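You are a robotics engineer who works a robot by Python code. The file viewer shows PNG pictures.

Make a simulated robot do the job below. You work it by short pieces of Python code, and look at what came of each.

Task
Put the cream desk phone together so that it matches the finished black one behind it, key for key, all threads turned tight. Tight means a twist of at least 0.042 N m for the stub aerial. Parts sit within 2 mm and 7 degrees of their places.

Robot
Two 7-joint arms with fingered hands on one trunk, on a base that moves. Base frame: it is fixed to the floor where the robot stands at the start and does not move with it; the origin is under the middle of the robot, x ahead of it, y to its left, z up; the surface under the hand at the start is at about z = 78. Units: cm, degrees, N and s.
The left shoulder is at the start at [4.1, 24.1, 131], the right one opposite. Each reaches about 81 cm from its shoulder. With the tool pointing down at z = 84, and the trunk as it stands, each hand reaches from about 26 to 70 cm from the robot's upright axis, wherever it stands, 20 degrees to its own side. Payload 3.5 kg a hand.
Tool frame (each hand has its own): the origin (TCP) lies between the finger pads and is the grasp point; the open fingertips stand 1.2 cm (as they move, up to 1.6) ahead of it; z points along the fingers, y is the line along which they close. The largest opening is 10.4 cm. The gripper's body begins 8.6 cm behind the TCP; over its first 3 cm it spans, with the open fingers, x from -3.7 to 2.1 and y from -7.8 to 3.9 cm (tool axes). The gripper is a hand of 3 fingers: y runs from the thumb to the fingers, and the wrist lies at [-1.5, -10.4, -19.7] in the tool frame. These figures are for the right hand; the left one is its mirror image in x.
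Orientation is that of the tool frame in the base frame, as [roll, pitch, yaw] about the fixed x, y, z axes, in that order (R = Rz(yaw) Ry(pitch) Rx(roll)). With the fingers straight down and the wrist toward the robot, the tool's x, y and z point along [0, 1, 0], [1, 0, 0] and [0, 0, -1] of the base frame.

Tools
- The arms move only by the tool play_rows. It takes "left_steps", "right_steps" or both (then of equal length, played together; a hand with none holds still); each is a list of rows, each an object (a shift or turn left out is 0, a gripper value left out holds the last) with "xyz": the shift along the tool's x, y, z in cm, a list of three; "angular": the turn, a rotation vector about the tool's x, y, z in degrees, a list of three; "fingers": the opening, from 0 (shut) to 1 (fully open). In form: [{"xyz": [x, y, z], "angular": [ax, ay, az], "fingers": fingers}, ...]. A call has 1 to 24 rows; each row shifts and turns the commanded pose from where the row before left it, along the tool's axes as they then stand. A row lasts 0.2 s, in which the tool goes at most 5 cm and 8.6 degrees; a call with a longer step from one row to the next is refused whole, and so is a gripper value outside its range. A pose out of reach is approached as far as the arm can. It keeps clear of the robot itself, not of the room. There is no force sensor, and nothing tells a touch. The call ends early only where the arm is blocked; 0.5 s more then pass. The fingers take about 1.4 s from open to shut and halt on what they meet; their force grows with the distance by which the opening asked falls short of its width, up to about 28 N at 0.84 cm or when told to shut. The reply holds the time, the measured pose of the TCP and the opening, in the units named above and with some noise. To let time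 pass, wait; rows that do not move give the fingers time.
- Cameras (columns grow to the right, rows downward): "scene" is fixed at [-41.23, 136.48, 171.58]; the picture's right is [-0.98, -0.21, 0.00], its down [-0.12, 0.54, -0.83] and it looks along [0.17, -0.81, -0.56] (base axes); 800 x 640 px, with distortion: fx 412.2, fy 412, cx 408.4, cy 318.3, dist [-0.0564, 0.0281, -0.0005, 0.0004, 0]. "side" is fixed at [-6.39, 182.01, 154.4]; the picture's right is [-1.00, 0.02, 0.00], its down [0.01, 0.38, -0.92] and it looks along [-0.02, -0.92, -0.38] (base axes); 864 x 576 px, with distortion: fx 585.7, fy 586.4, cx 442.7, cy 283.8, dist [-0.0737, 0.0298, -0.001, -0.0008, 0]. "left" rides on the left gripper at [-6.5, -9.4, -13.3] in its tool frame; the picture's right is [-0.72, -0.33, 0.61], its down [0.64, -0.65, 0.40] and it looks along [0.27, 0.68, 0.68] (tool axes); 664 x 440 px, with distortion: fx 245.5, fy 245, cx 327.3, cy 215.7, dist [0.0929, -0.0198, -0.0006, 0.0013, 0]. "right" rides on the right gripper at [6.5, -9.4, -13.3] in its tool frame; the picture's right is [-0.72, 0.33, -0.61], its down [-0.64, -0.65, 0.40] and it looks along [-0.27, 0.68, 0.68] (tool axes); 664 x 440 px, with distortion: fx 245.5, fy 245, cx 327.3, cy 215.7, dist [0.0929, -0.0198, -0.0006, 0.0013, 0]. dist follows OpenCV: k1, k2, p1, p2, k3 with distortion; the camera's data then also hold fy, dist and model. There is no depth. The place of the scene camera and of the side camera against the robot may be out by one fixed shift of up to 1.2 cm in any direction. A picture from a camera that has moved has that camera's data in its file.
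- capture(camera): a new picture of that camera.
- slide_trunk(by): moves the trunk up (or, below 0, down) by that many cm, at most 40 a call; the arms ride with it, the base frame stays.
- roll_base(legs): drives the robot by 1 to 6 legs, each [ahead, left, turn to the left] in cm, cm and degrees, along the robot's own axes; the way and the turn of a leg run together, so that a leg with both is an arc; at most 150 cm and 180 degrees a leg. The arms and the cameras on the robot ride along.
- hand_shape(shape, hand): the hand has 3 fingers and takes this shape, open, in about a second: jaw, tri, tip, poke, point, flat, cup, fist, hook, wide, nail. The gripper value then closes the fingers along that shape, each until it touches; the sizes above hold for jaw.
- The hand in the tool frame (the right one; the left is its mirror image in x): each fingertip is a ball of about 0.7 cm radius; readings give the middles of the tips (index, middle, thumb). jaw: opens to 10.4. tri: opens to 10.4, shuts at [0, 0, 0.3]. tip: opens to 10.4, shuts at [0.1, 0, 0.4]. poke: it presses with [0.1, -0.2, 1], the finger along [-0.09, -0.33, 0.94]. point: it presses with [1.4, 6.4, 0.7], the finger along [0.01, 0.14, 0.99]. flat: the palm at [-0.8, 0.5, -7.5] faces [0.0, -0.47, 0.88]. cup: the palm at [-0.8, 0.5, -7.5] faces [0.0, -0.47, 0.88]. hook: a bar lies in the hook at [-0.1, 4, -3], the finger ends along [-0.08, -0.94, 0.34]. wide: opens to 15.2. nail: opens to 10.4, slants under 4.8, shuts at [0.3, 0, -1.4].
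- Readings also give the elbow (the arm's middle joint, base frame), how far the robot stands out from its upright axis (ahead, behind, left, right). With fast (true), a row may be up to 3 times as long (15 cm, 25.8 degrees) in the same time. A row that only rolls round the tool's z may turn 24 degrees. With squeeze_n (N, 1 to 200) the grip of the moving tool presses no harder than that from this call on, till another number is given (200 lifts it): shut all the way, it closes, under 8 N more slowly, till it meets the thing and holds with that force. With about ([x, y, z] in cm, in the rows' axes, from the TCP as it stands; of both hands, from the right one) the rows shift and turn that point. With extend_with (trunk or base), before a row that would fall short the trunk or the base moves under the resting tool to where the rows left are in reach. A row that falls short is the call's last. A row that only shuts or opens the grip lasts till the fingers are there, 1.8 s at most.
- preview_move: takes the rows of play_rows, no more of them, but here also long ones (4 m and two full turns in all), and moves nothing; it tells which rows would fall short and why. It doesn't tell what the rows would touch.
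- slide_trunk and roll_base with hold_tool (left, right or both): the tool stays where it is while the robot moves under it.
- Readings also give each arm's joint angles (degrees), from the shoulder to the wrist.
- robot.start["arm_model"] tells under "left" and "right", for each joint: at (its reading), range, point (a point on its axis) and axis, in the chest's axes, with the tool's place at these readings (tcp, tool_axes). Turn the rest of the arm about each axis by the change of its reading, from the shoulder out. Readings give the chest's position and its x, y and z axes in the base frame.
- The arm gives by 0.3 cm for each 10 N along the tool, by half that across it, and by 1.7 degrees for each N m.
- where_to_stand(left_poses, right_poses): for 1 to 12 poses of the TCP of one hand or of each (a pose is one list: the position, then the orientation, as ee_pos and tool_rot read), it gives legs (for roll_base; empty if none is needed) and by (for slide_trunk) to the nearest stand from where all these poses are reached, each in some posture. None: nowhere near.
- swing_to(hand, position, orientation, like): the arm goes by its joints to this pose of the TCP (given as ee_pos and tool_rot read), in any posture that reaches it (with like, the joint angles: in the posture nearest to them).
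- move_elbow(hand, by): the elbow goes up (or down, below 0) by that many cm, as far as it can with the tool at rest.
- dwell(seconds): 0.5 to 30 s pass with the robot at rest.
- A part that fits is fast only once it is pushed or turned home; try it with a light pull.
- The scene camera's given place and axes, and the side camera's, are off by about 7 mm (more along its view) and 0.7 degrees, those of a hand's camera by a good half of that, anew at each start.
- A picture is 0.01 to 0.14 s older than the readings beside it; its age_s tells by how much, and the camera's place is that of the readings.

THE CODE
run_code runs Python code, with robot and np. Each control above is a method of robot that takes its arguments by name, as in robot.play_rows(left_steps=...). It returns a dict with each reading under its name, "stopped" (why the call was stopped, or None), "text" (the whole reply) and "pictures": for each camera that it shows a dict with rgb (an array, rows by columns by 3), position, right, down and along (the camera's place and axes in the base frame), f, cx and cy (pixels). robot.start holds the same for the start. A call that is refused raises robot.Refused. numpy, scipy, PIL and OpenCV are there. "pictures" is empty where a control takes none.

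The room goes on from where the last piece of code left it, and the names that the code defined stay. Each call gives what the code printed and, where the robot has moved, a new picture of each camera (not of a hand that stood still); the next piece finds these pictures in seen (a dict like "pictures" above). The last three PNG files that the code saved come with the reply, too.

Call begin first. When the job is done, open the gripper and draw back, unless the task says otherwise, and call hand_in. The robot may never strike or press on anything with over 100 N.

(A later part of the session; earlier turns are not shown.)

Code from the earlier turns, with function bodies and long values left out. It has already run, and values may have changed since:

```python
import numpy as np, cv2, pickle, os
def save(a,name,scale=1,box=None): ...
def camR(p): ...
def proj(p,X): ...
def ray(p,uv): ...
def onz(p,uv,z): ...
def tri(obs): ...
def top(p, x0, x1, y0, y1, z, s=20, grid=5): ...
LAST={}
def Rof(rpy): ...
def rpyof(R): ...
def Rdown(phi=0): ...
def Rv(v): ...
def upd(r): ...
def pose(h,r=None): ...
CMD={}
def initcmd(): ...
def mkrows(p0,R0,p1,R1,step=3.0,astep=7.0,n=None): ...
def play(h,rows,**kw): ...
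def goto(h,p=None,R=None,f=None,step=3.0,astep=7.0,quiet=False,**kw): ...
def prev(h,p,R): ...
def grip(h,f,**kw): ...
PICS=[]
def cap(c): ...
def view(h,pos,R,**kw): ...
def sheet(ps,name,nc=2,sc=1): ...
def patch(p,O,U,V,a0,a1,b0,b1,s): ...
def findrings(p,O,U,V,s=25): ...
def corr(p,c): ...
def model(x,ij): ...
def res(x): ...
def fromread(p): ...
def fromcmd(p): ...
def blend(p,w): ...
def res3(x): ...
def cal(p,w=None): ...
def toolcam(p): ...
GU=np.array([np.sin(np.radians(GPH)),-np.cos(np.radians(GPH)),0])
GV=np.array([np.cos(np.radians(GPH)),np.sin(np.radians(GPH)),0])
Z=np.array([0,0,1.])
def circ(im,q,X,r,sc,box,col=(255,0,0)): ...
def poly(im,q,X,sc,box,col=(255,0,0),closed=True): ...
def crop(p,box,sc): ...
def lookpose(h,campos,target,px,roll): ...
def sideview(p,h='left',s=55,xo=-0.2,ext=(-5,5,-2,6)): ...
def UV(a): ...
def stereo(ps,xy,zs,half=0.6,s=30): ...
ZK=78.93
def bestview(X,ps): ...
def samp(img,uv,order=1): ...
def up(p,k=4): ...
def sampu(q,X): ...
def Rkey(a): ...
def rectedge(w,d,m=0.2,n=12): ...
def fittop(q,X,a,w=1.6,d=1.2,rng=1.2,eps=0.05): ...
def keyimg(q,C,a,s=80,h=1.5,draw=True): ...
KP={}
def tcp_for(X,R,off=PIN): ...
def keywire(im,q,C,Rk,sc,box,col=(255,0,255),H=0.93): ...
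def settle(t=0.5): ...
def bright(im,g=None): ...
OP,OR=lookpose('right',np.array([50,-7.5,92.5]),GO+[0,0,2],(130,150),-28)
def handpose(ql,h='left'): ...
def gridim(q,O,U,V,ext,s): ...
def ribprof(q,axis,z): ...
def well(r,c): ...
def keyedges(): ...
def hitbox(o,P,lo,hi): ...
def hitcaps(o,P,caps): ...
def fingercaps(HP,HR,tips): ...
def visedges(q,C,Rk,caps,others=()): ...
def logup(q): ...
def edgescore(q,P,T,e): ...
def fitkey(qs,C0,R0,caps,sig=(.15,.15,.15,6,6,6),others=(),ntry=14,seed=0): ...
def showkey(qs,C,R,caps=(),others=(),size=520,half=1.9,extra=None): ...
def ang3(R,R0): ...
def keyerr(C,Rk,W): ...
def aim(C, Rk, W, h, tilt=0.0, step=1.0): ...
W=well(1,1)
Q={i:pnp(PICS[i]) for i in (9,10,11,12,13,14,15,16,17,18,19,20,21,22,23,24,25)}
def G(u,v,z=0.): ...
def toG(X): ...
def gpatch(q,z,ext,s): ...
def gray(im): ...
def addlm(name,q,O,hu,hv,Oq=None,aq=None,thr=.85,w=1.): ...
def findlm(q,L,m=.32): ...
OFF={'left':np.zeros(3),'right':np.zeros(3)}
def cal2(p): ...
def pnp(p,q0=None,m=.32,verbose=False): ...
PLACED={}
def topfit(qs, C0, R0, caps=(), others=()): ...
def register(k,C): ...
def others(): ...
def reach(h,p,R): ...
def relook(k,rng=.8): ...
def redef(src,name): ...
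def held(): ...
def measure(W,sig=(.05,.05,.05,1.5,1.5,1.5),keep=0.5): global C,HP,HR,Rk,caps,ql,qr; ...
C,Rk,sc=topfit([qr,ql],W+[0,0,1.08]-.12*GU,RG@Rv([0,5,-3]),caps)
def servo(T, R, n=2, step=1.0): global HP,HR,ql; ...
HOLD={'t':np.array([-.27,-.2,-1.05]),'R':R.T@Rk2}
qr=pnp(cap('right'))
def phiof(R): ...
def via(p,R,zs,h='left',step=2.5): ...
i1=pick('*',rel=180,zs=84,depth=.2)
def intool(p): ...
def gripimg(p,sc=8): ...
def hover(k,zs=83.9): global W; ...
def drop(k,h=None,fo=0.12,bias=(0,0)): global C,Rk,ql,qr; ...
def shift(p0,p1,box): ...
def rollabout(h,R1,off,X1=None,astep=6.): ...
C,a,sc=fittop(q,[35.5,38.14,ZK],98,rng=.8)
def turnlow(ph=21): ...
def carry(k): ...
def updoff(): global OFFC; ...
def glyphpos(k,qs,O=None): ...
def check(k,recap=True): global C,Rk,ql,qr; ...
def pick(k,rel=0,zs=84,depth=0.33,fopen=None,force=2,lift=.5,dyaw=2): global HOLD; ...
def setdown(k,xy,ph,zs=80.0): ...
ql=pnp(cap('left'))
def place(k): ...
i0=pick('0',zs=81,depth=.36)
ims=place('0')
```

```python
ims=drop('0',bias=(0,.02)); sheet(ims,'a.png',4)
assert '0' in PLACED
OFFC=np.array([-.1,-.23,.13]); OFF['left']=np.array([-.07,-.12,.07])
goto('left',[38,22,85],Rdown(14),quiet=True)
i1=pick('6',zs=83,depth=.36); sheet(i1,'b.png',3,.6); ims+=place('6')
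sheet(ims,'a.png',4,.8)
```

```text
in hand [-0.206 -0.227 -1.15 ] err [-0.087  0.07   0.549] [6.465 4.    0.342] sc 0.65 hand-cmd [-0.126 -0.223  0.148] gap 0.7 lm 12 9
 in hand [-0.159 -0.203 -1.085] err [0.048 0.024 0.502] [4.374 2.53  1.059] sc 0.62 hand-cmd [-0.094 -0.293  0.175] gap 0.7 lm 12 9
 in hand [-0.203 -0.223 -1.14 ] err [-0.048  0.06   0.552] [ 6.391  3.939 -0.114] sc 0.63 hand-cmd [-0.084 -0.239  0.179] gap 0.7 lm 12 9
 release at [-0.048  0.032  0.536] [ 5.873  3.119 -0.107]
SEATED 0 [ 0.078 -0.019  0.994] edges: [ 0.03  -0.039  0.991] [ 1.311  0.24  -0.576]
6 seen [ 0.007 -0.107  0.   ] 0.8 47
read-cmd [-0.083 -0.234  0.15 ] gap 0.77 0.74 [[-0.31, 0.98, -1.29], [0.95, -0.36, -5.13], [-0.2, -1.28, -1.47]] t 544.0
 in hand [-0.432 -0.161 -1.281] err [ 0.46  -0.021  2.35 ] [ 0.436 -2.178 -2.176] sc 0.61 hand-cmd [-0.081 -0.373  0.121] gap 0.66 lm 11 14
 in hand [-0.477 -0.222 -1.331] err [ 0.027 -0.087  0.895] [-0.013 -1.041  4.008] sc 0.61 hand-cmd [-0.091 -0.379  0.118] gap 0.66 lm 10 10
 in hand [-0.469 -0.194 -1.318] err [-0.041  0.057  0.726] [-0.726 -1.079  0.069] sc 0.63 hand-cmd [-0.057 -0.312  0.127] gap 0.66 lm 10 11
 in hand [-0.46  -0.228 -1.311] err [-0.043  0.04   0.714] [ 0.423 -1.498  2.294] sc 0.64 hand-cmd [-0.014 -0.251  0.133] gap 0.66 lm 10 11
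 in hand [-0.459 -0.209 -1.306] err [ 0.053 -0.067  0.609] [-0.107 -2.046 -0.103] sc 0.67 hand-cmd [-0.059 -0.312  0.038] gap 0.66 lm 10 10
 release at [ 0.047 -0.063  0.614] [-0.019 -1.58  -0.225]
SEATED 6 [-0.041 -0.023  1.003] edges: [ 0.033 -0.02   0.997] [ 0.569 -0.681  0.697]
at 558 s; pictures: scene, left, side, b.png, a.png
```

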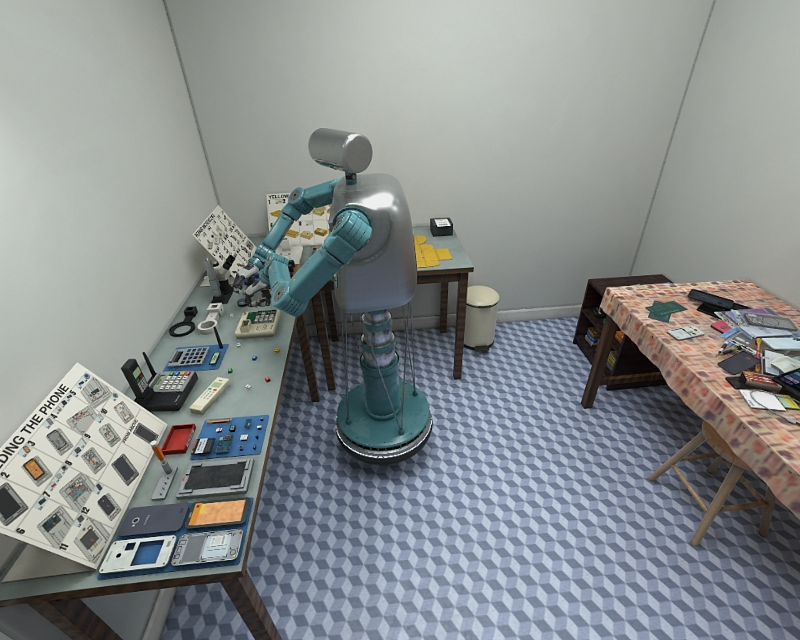

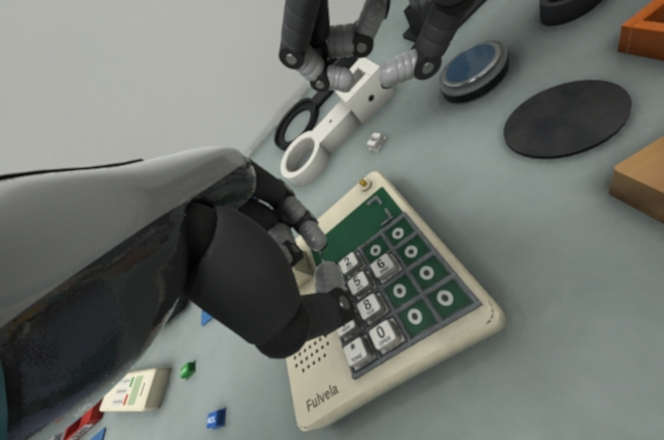

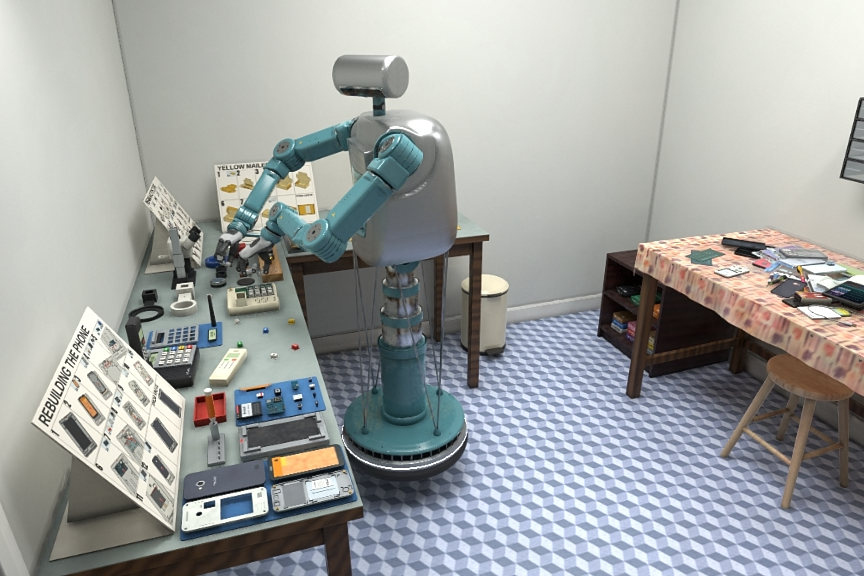

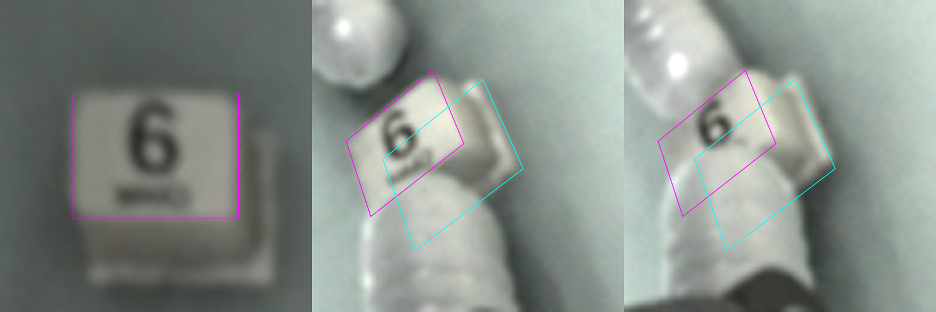

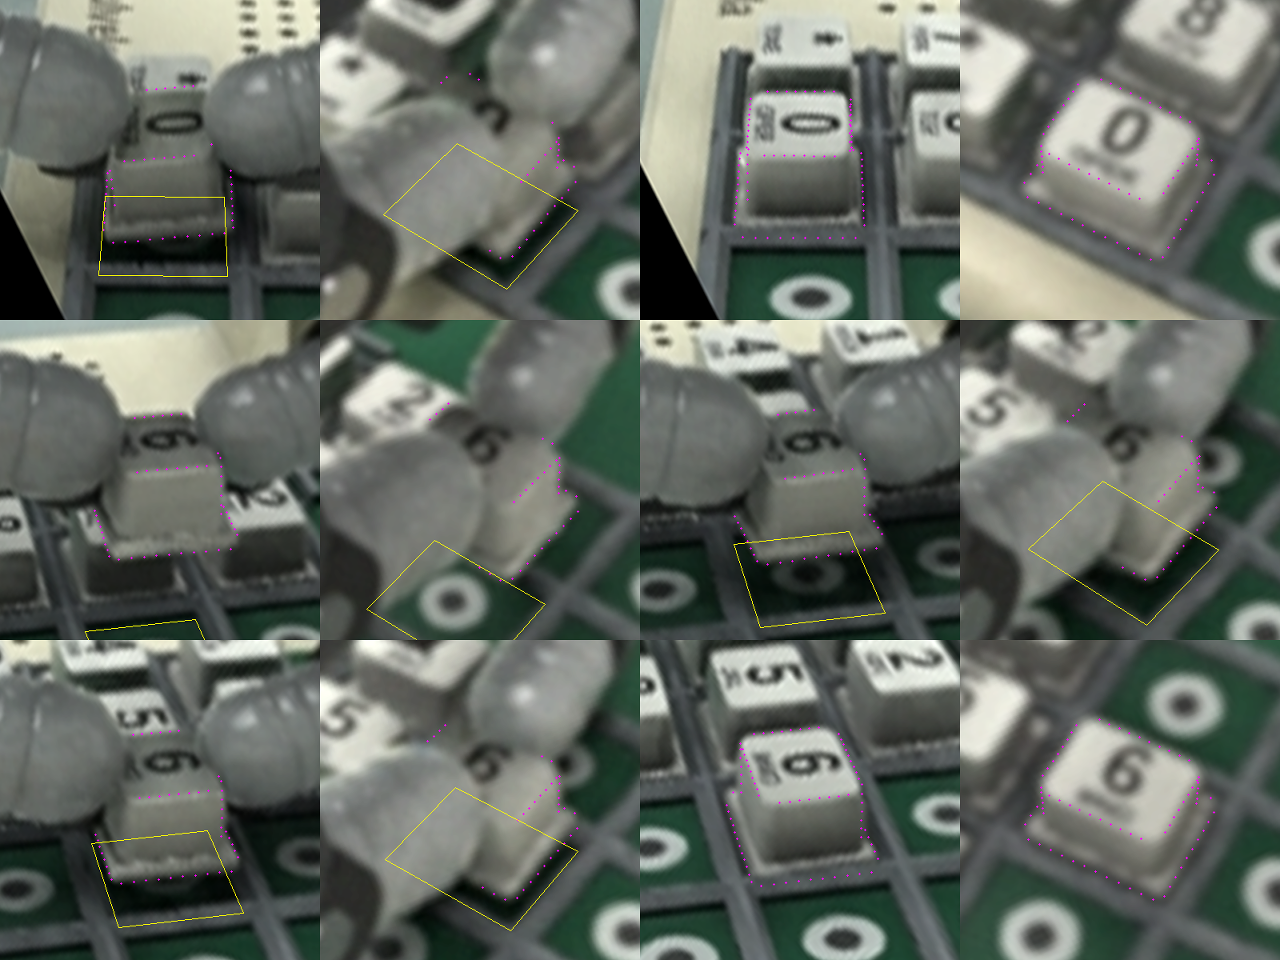

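```python
def drop(k,h=None,fo=0.12,bias=(0,0)):
    global C,Rk,qr,ql
    h=h or max(.22,-HOLD['t'][2]-.60); Wb=W+bias[0]*GU+bias[1]*GV
    for i in range(4):
        if i==0: aim(C,Rk,Wb,h)
        else: goto('left',CMD['left'][0]-.55*(e[0]*GU+e[1]*GV+(e[2]-h)*Z),quiet=True)
        i1=measure(W,keep=.7); e,ea=keyerr(C,Rk,Wb)
        if np.abs(e[:2]).max()<.055 and e[2]<h+.08: break
    print(' release at',e,ea)
    grip('left',fo)
    goto('left',CMD['left'][0]+[0,0,1.2],step=.6,quiet=True); goto('left',CMD['left'][0]+[0,0,2.5]-2*GU,step=1.5,quiet=True)
    return i1+check(k)
OFFC=np.array([-.08,-.28,.12]); OFF['left']=np.array([-.06,-.16,.07])
goto('left',[38,24,85],Rdown(30),quiet=True)
i1=pick('9',zs=83,depth=.36); sheet(i1,'b.png',3,.6); turnlow(); ims=place('9')
sheet(ims,'a.png',4,.8)
```

```text
9 seen [-0.069 -0.015  0.   ] -1.4 51
read-cmd [ 0.16  -0.214  0.31 ] gap 0.69 0.67 [[-0.28, 1.03, -1.27], [0.91, -0.4, -5.07], [-0.35, -1.43, -1.53]] t 569.2
left at [34.5  48.33 78.4 ] err [ 0.228 -0.232  0.4  ] gap 0.67 t 571.7
 in hand [-0.258 -0.188 -1.201] err [0.064 0.171 2.215] [ 3.328  0.419 -1.869] sc 0.58 hand-cmd [ 0.038 -0.189  0.064] gap 0.67 lm 11 11
 in hand [-0.233 -0.202 -1.176] err [-0.003 -0.047  0.935] [ 3.433 -0.231  1.054] sc 0.59 hand-cmd [ 0.015 -0.207  0.174] gap 0.67 lm 9 8
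 in hand [-0.229 -0.219 -1.165] err [-0.014 -0.076  0.537] [ 2.797 -0.287  3.128] sc 0.61 hand-cmd [-0.028 -0.216  0.147] gap 0.67 lm 9 7
 release at [-0.008 -0.052  0.553] [ 3.214 -0.097  0.972]
SEATED 9 [-0.028 -0.022  1.004] edges: [ 0.016 -0.018  0.978] [-0.097 -0.34   0.226]
at 586 s; pictures: scene, left, side, b.png, a.png
```

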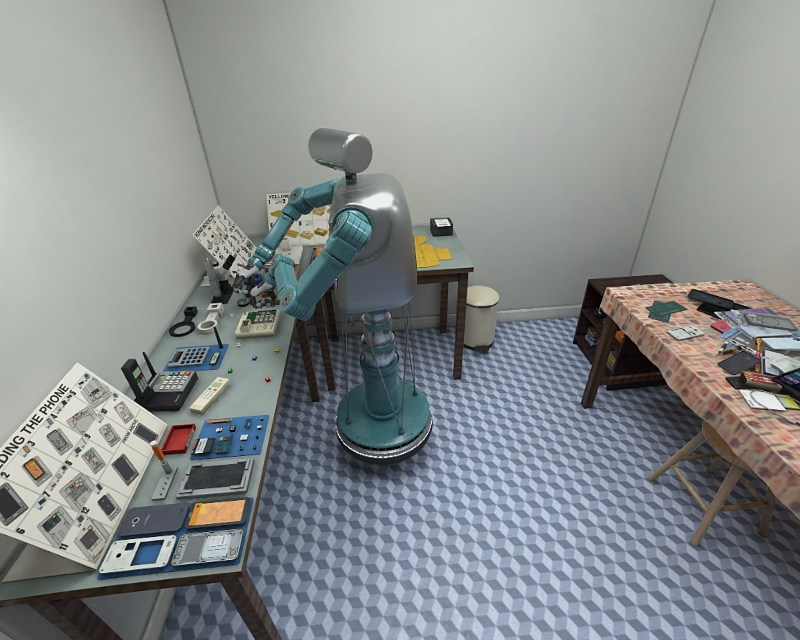

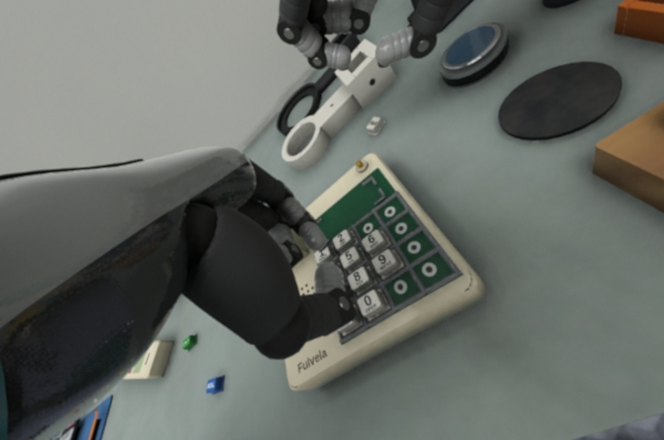

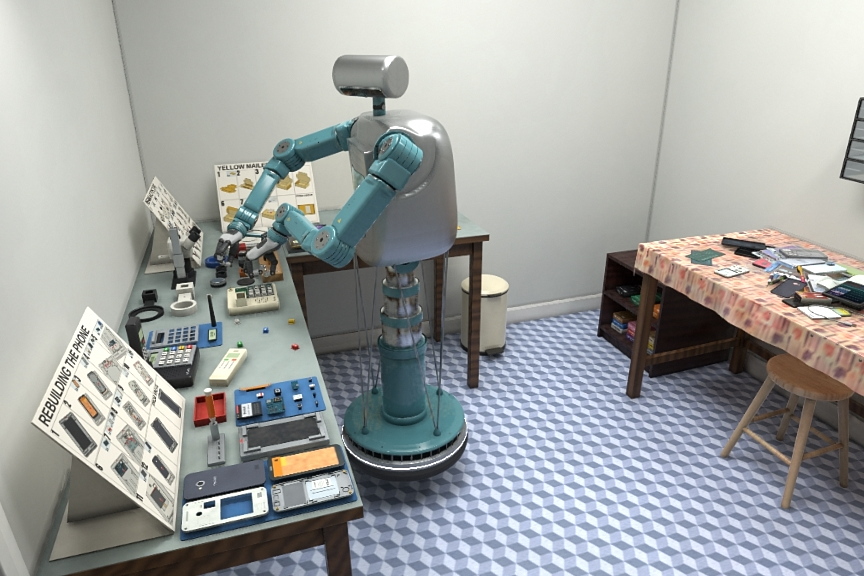

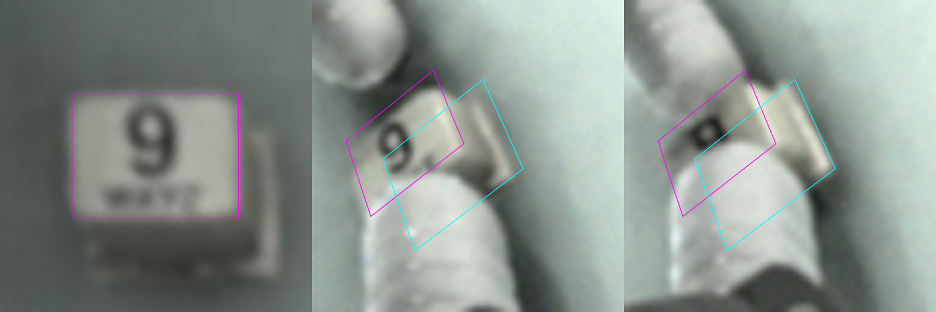

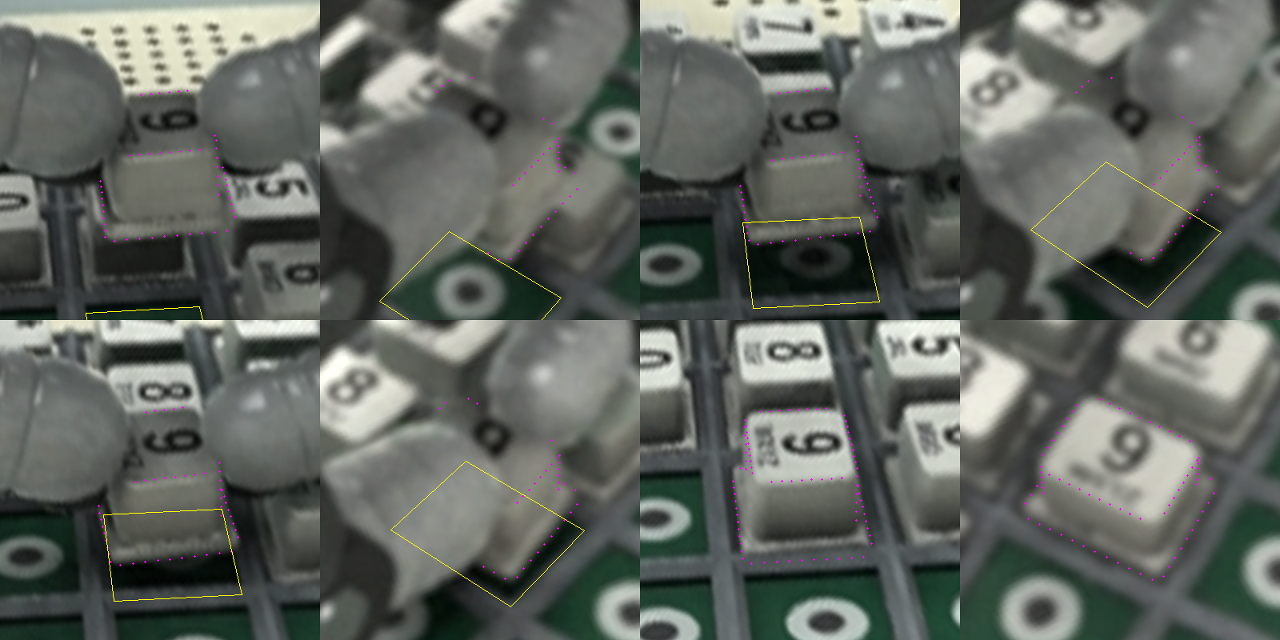

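```python
OFFC=np.array([-.03,-.23,.13])
goto('left',[42,24,85],Rdown(36),quiet=True); upd(robot.hand_shape(shape='tip',hand='left')); grip('left',.2)
C,a=KP['#']; R=Rdown(a+2); TIP=np.array([-.07,-.08,.34])
T=tcp_for([C[0],C[1],78.8],R,TIP)-OFFC
goto('left',T+[-2,0,3],R,quiet=True); settle(); q=cal2(cap('left')); C2,a2,sc=fittop(q,C,a,rng=.3); print(C2-C,a2,sc)
C=.7*C2+.3*C; T=tcp_for([C[0],C[1],78.8],R,TIP)-OFFC
goto('left',T+[0,0,1.5],R,step=1,quiet=True); goto('left',T,R,step=.5); settle(); p1=cap('left')
r=grip('left',0,squeeze_n=2); r=settle(); print(r['left_finger_gap'],r['left_fingertips']); p2=cap('left')
goto('left',T+[0,0,.25],step=.3); p3=cap('left')
box=(300,220,380,310); sheet([bright(crop(p,box,5)) for p in (p1,p2,p3)],'a.png',3)
```

```text
[-0.084  0.005  0.   ] 35.03315717681845 36.921695709228516
left at [50.1  27.59 79.2 ] err [ 0.19 -0.31  0.19] [ 0.6 -0.  -0.6] gap 2.22 t 594.3
1.11 [[-0.18, 1.17, 0.35], [0.86, -0.32, -5.14], [-0.01, -1.37, 0.36]]
left at [49.91 27.59 79.38] err [-0.   -0.31  0.12] [ 0.6 -0.1 -0.6] gap 1.1 t 597.1
at 597 s; pictures: scene, left, side, a.png
```

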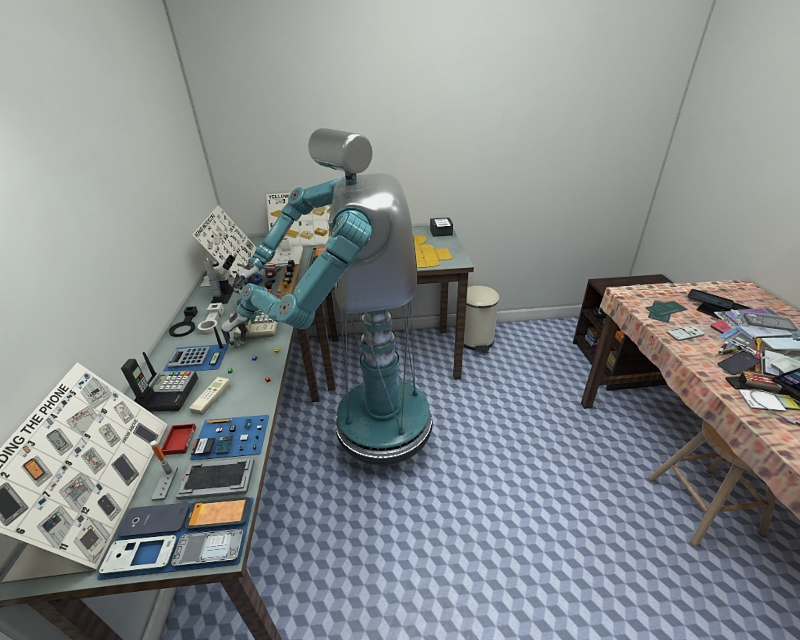

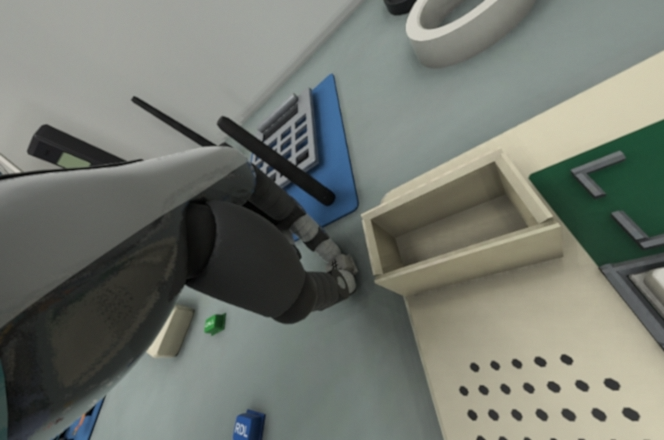

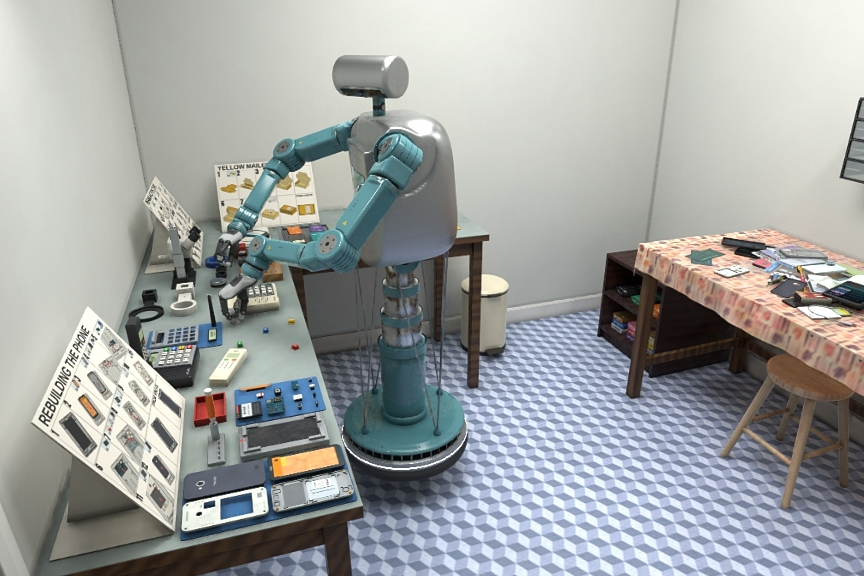

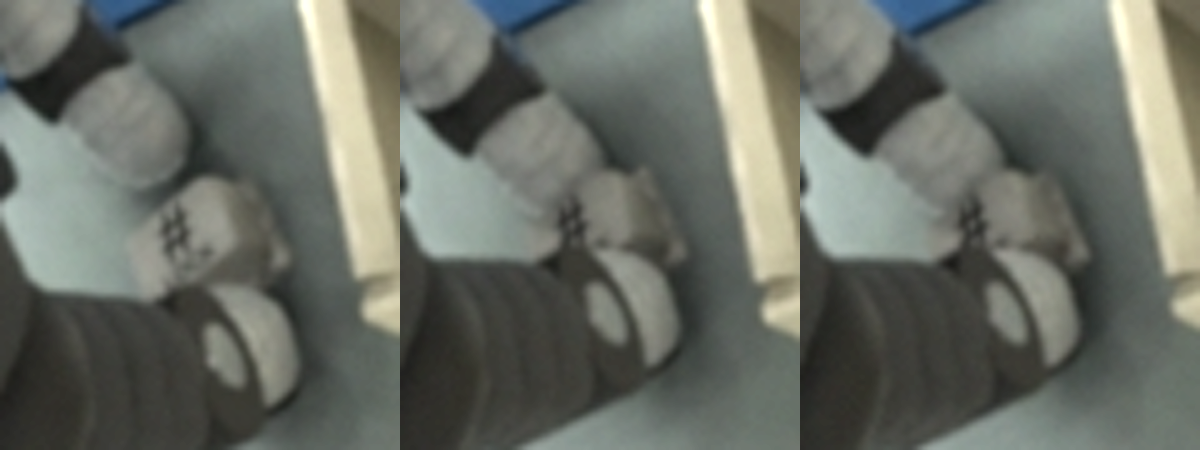

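```python
R2=Rdown(22); X=np.array([42.5,27.5,78.8]); T2=tcp_for(X,R2,TIP)-OFFC
goto('left',T2+[0,0,.25],R2,step=1.5); goto('left',T2,R2,step=.3,quiet=True); grip('left',.2)
goto('left',T2+[0,0,3.5],step=1,quiet=True); upd(robot.hand_shape(shape='nail',hand='left')); grip('left',.19)
KP['#']=(np.array([42.5,27.5,ZK]),20.); C2,a2,q=relook('#',.5); KP['#']=(C2,a2)
i1=pick('#',zs=81,depth=.36); sheet(i1,'b.png',3,.6); ims=place('#')
sheet(ims,'a.png',4,.8)
```

```text
left at [42.62 27.54 79.38] err [ 0.04 -0.28  0.12] [ 0.2 -0.  -0.8] gap 1.1 t 598.6
# moved [-0.084  0.066  0.   ] -2.662814447310943 50.023685455322266
# seen [-0.    -0.097  0.   ] 1.7 48
read-cmd [ 0.05  -0.321  0.21 ] gap 0.71 0.7 [[-0.29, 1.04, -1.34], [0.9, -0.41, -5.07], [-0.34, -1.45, -1.49]] t 611.5
 in hand [-0.329 -0.216 -1.281] err [0.109 0.063 2.269] [ 1.192 -0.134 -2.538] sc 0.56 hand-cmd [-0.015 -0.169  0.041] gap 0.7 lm 12 6
 in hand [-0.333 -0.215 -1.252] err [-0.026 -0.039  0.885] [ 1.411 -0.157  4.481] sc 0.59 hand-cmd [-0.06  -0.156  0.104] gap 0.7 lm 10 5
 in hand [-0.357 -0.218 -1.29 ] err [0.048 0.055 0.736] [2.158 2.375 1.213] sc 0.64 hand-cmd [-0.007 -0.206  0.149] gap 0.7 lm 8 6
 in hand [-0.362 -0.223 -1.292] err [-0.049  0.054  0.678] [2.241 2.963 1.574] sc 0.63 hand-cmd [ 0.001 -0.141  0.118] gap 0.68 lm 7 6
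 release at [-0.036  0.05   0.663] [1.754 1.31  0.828]
SEATED # [-0.055  0.003  0.994] edges: [ 0.011 -0.013  0.986] [0.825 0.035 0.756]
at 625 s; pictures: scene, left, side, b.png, a.png
```

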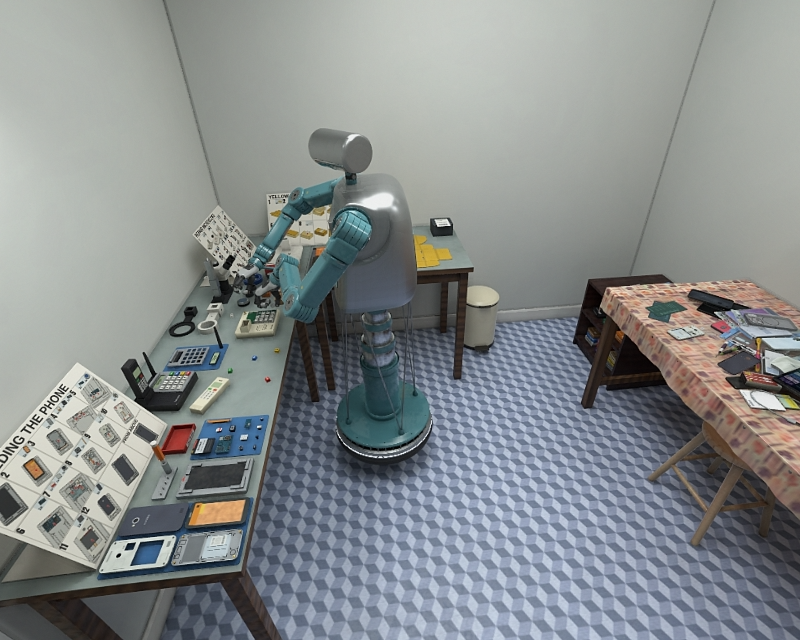

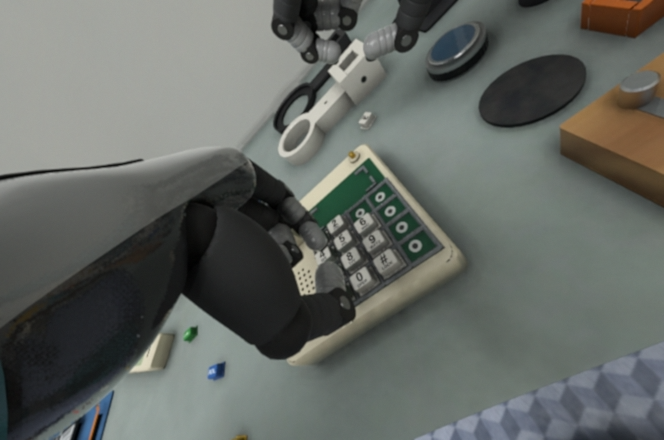

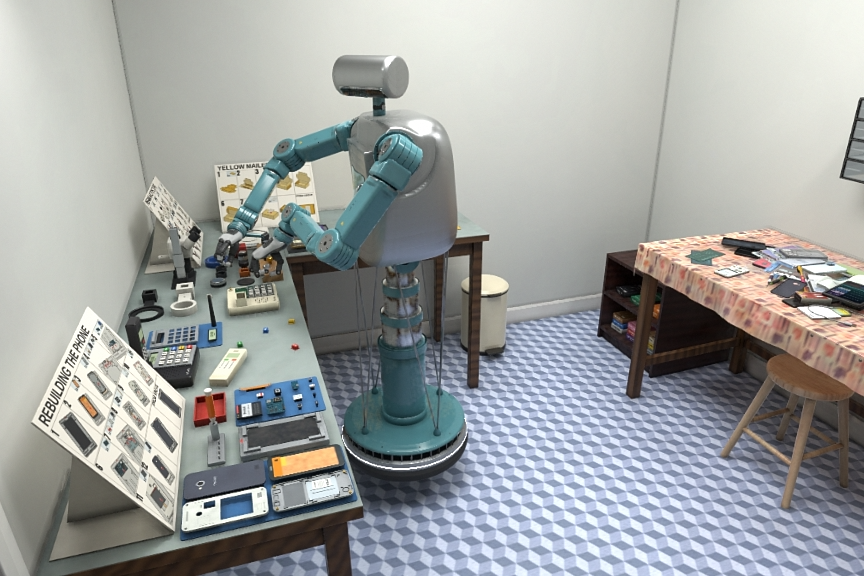

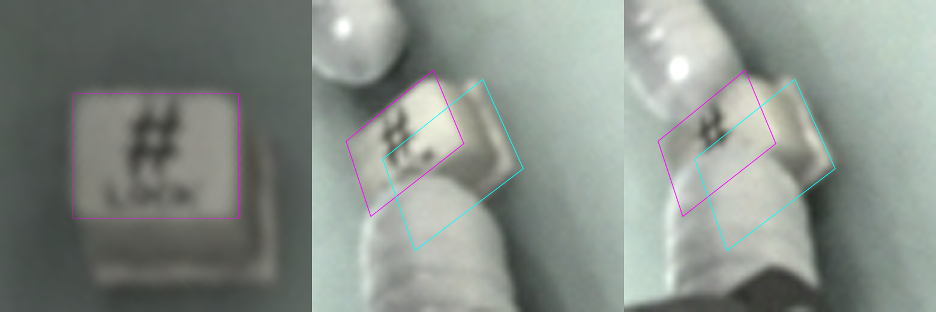

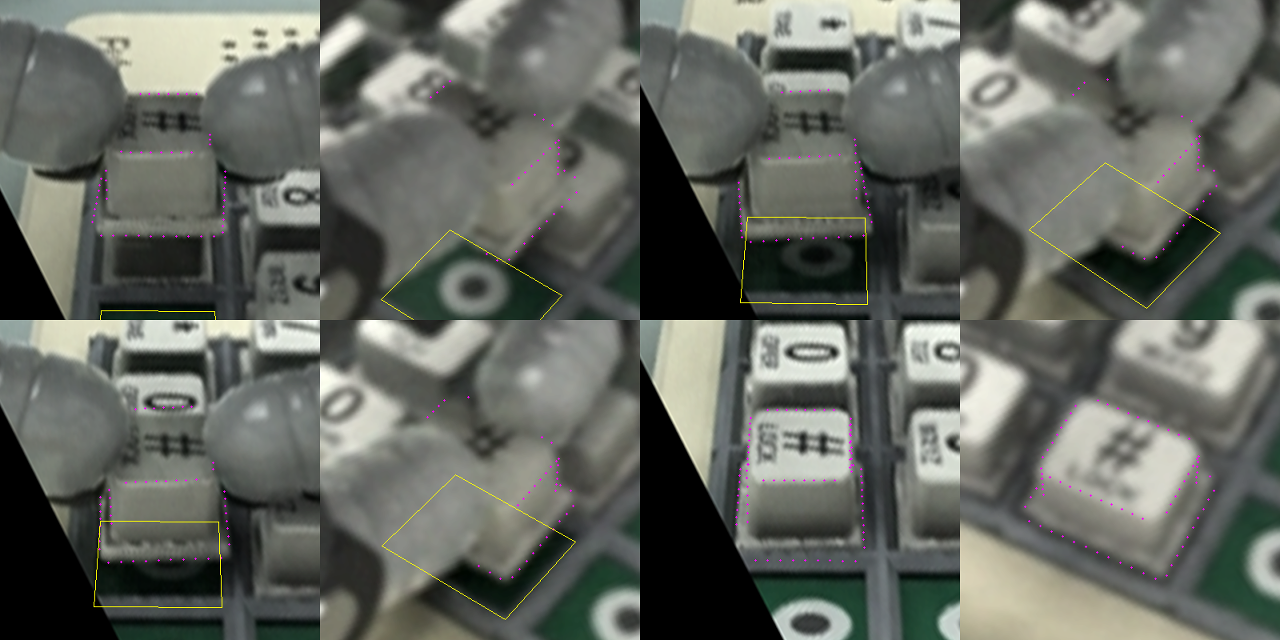

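```python
goto('left',[38,28,88],Rdown(20),quiet=True); goto('left',[32,46,92],Rdown(20),quiet=True)
goto('right',OP+[-2,-1,4],OR,quiet=True); goto('right',[57,5,88],Rdown(43),quiet=True); upd(robot.hand_shape(shape='tip',hand='right')); r=grip('right',.2); print(r['right_fingertips'])
settle(); p=cap('right'); q=pnp(p,verbose=True); HPr,HRr=handpose(q,'right'); print(HPr-CMD['right'][0],HPr-handpose(cal(p),'right')[0])
OFFR=HPr-CMD['right'][0]; OFF['right']=HPr-handpose(cal(p),'right')[0]
goto('right',[61,5,86],Rdown(43),quiet=True); settle(); p=cap('right'); q=cal2(p)
C3,a3,sc=fittop(q,*KP['3'],rng=.4); print(C3,a3,sc)
sheet([top(q,56,78,0,24,78.93,28,2),top(cal(PICS[44]),56,78,0,24,81,28,2)],'a.png')
for ph,X in((43,C3),(110,[40,27.5,78.8])): print(prev('right',np.array([X[0],X[1],79.1]),Rdown(ph)))
```

```text
[[-0.02, 1.43, 0.4], [-0.9, -0.43, -4.79], [-0.08, -1.59, 0.22]]
right [-0.031  0.08  -0.093  0.157  0.124  0.043] {'r02': 0.05, 'r03': 0.06, 'r13': 0.02, 'r23': 0.02, 'r33': 0.07, 'd1': 0.01, 'd2': 0.04, 'd5': 0.05, 'c1': 0.06, 'c2': 0.2, 'k5': 0.05, 'k7': 0.1, 'k1': 0.33, 'k2': 0.14, 'k4': 0.02, 'k8': 0.02, 'k0': 0.08, 'k6': 0.61, 'k9': 0.82, 'k#': 0.03}
[ 0.214 -0.252  0.031] [ 0.146 -0.193  0.024]
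[64.534  8.899 78.93 ] 223.69861809317828 36.672847747802734
every row is in reach
right fingertips at the last pose, as now bent (base frame): [[66.0, 9.9, 78.7], [65.1, 7.8, 83.8], [63.4, 7.4, 78.8]]
every row is in reach
right fingertips at the last pose, as now bent (base frame): [[39.7, 29.0, 78.6], [41.3, 27.3, 83.7], [41.0, 25.6, 78.7]]
at 637 s; pictures: scene, right, left, side, a.png
```

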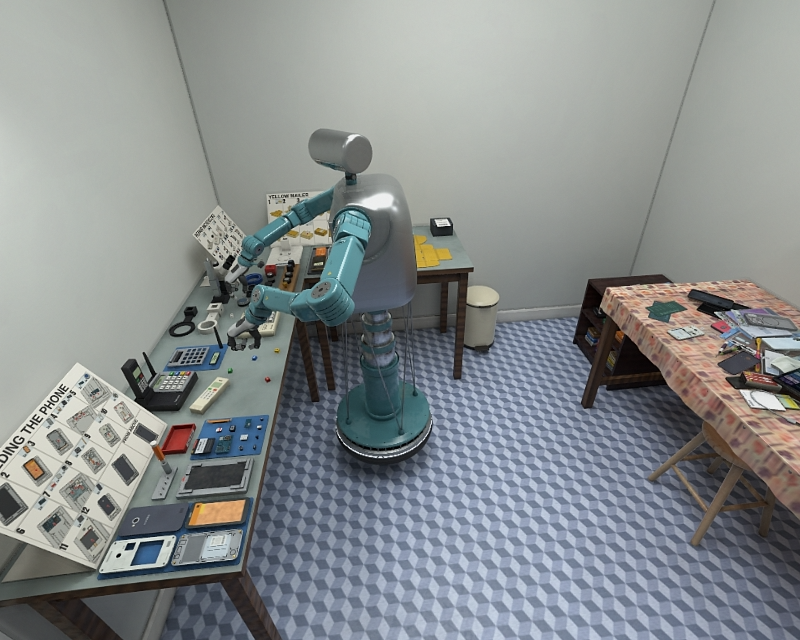

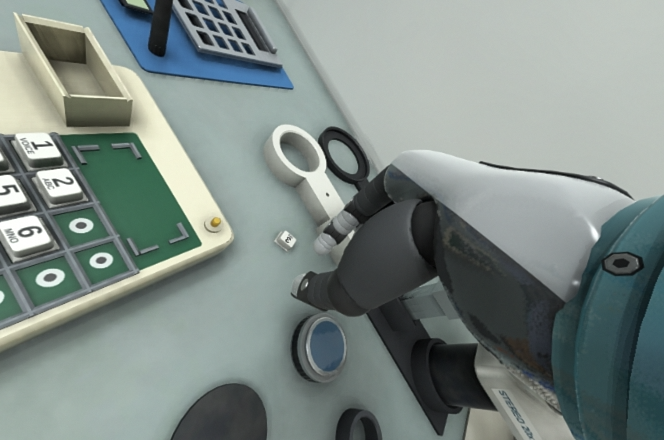

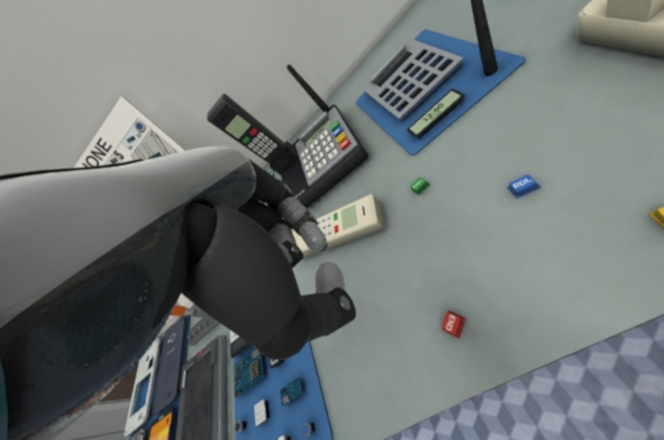

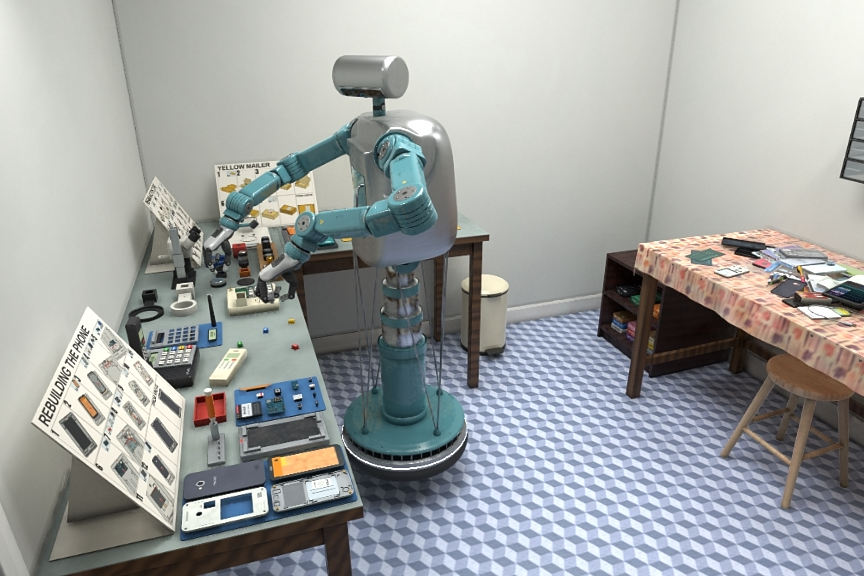

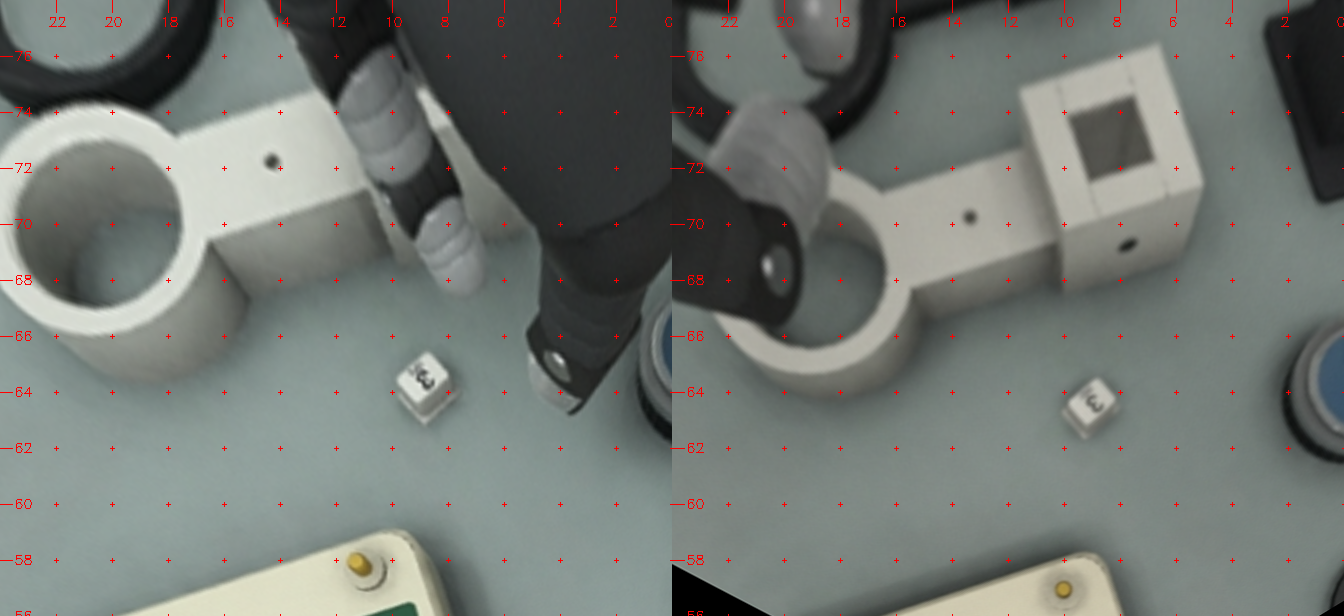

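```python
TIPR=np.array([.03,-.1,.32]); R=Rdown(a3-180-1); T=tcp_for([C3[0],C3[1],78.8],R,TIPR)-OFFR
goto('right',T+[-1,-1,3],R,quiet=True); settle(); q=cal2(cap('right')); C2,a2,sc=fittop(q,C3,a3,rng=.3); print(C2-C3,a2,sc)
C3=.6*C2+.4*C3; T=tcp_for([C3[0],C3[1],78.8],R,TIPR)-OFFR
goto('right',T+[0,0,1.5],R,step=1,quiet=True); goto('right',T,R,step=.5); settle(); p1=cap('right')
r=grip('right',0,squeeze_n=2); r=settle(); print(r['right_finger_gap'],r['right_fingertips']); p2=cap('right')
goto('right',T+[0,0,.4],step=.3); settle(2); p3=cap('right'); print(LAST['right_finger_gap'],LAST['right_fingertips'])
boxr=(275,220,355,310); sheet([bright(crop(p,boxr,5)) for p in (p1,p2,p3)],'a.png',3)
```

```text
[0.001 0.006 0.   ] 221.51155346584784 45.514278411865234
right at [64.76  8.84 79.21] err [ 0.34 -0.36  0.12] [ 0.1 -0.1 -0.1] gap 1.88 t 640.1
0.26 [[0.06, 1.14, 0.56], [-0.95, -0.4, -5.03], [0.05, -1.34, 0.47]]
right at [64.54  9.01 79.53] err [ 0.12 -0.19  0.04] [-0.1  0.  -0.2] gap 0.27 t 643.1
0.27 [[0.1, 0.98, 0.48], [-0.95, -0.4, -5.03], [0.05, -1.34, 0.47]]
at 645 s; pictures: scene, right, side, a.png
```

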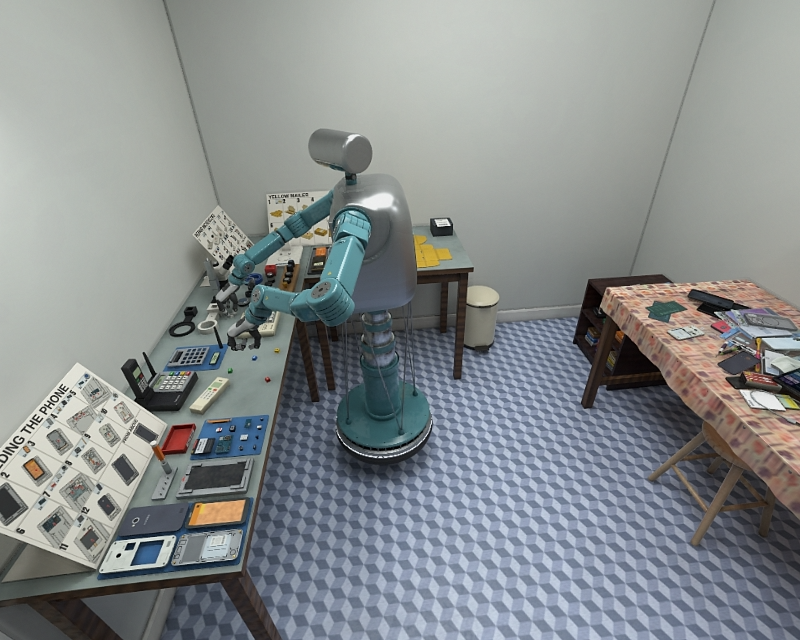

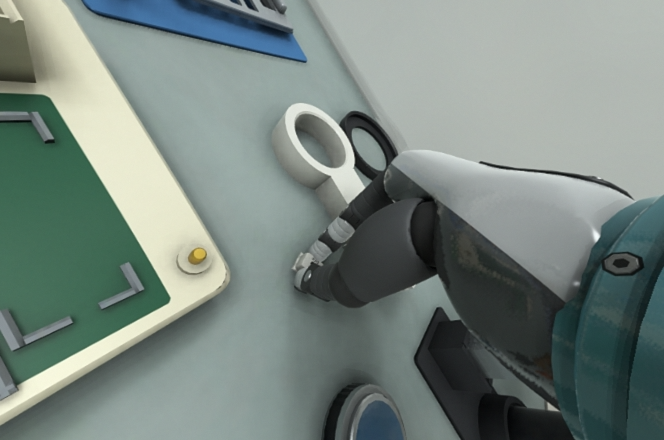

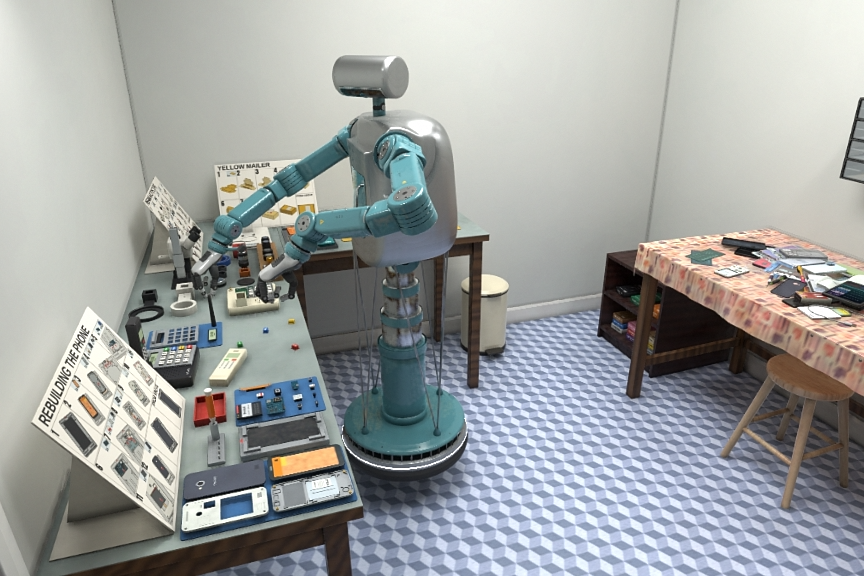

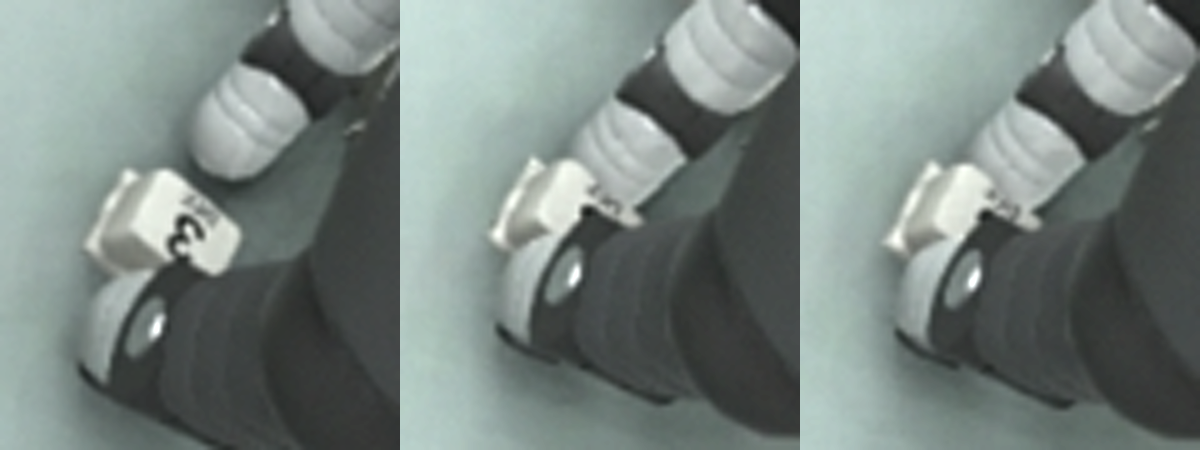

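```python
ims=[]
def rshot(): 
    ims.append(bright(crop(cap('right'),boxr,4))); print(LAST['right_finger_gap'],LAST['right_fingertips'])
goto('right',T+[0,0,2],step=.8,quiet=True); rshot()
print(LAST['right_fingertips']); assert LAST['right_fingertips'][0][1]-LAST['right_fingertips'][2][1]>2.0
goto('right',[62,9,85],step=1.5,quiet=True); goto('right',G(-2,5.5,4.2),Rdown(60),step=1.5,quiet=True); rshot()
goto('right',G(-13,0,4.2),Rdown(80),step=1.5,quiet=True); goto('right',[41,27,80],Rdown(90),step=1.2,quiet=True); rshot()
R2=Rdown(112); T2=tcp_for([40.5,27,78.83],R2,TIPR)-OFFR
goto('right',T2+[0,0,.6],R2,step=1,quiet=True); goto('right',T2,R2,step=.3); rshot(); grip('right',.22); rshot()
goto('right',T2+[0,0,1.5],step=.7,quiet=True); goto('right',T2+[0,0,3.5]+R2@[-1.5,0,0],quiet=True); settle(); q=cal2(cap('right'))
C,a,sc=fittop(q,[40.5,27,ZK],221.5+70,rng=.8); print(C,a,sc); KP['3']=(C,a-360)
sheet(ims+[cv2.resize(keyimg(q,C,a),(320,360))],'a.png',6,.8)
```

```text
0.27 [[0.1, 0.98, 0.48], [-0.95, -0.4, -5.03], [0.05, -1.34, 0.47]]
[[0.1, 0.98, 0.48], [-0.95, -0.4, -5.03], [0.05, -1.34, 0.47]]
0.27 [[0.1, 0.98, 0.48], [-0.95, -0.4, -5.03], [0.05, -1.34, 0.47]]
0.27 [[0.1, 0.98, 0.48], [-0.95, -0.4, -5.03], [0.05, -1.34, 0.47]]
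right at [40.56 27.23 79.35] err [ 0.28 -0.13  0.23] [ 0.1  0.  -0.2] gap 0.31 t 654.9
0.31 [[0.1, 0.89, 0.48], [-0.95, -0.4, -5.03], [0.04, -1.36, 0.37]]
3.38 [[-0.03, 2.17, 0.31], [-0.85, -0.46, -4.87], [-0.05, -2.34, 0.34]]
[40.483 27.162 78.93 ] 293.91435761522354 41.242496490478516
at 659 s; pictures: scene, right, side, a.png
```

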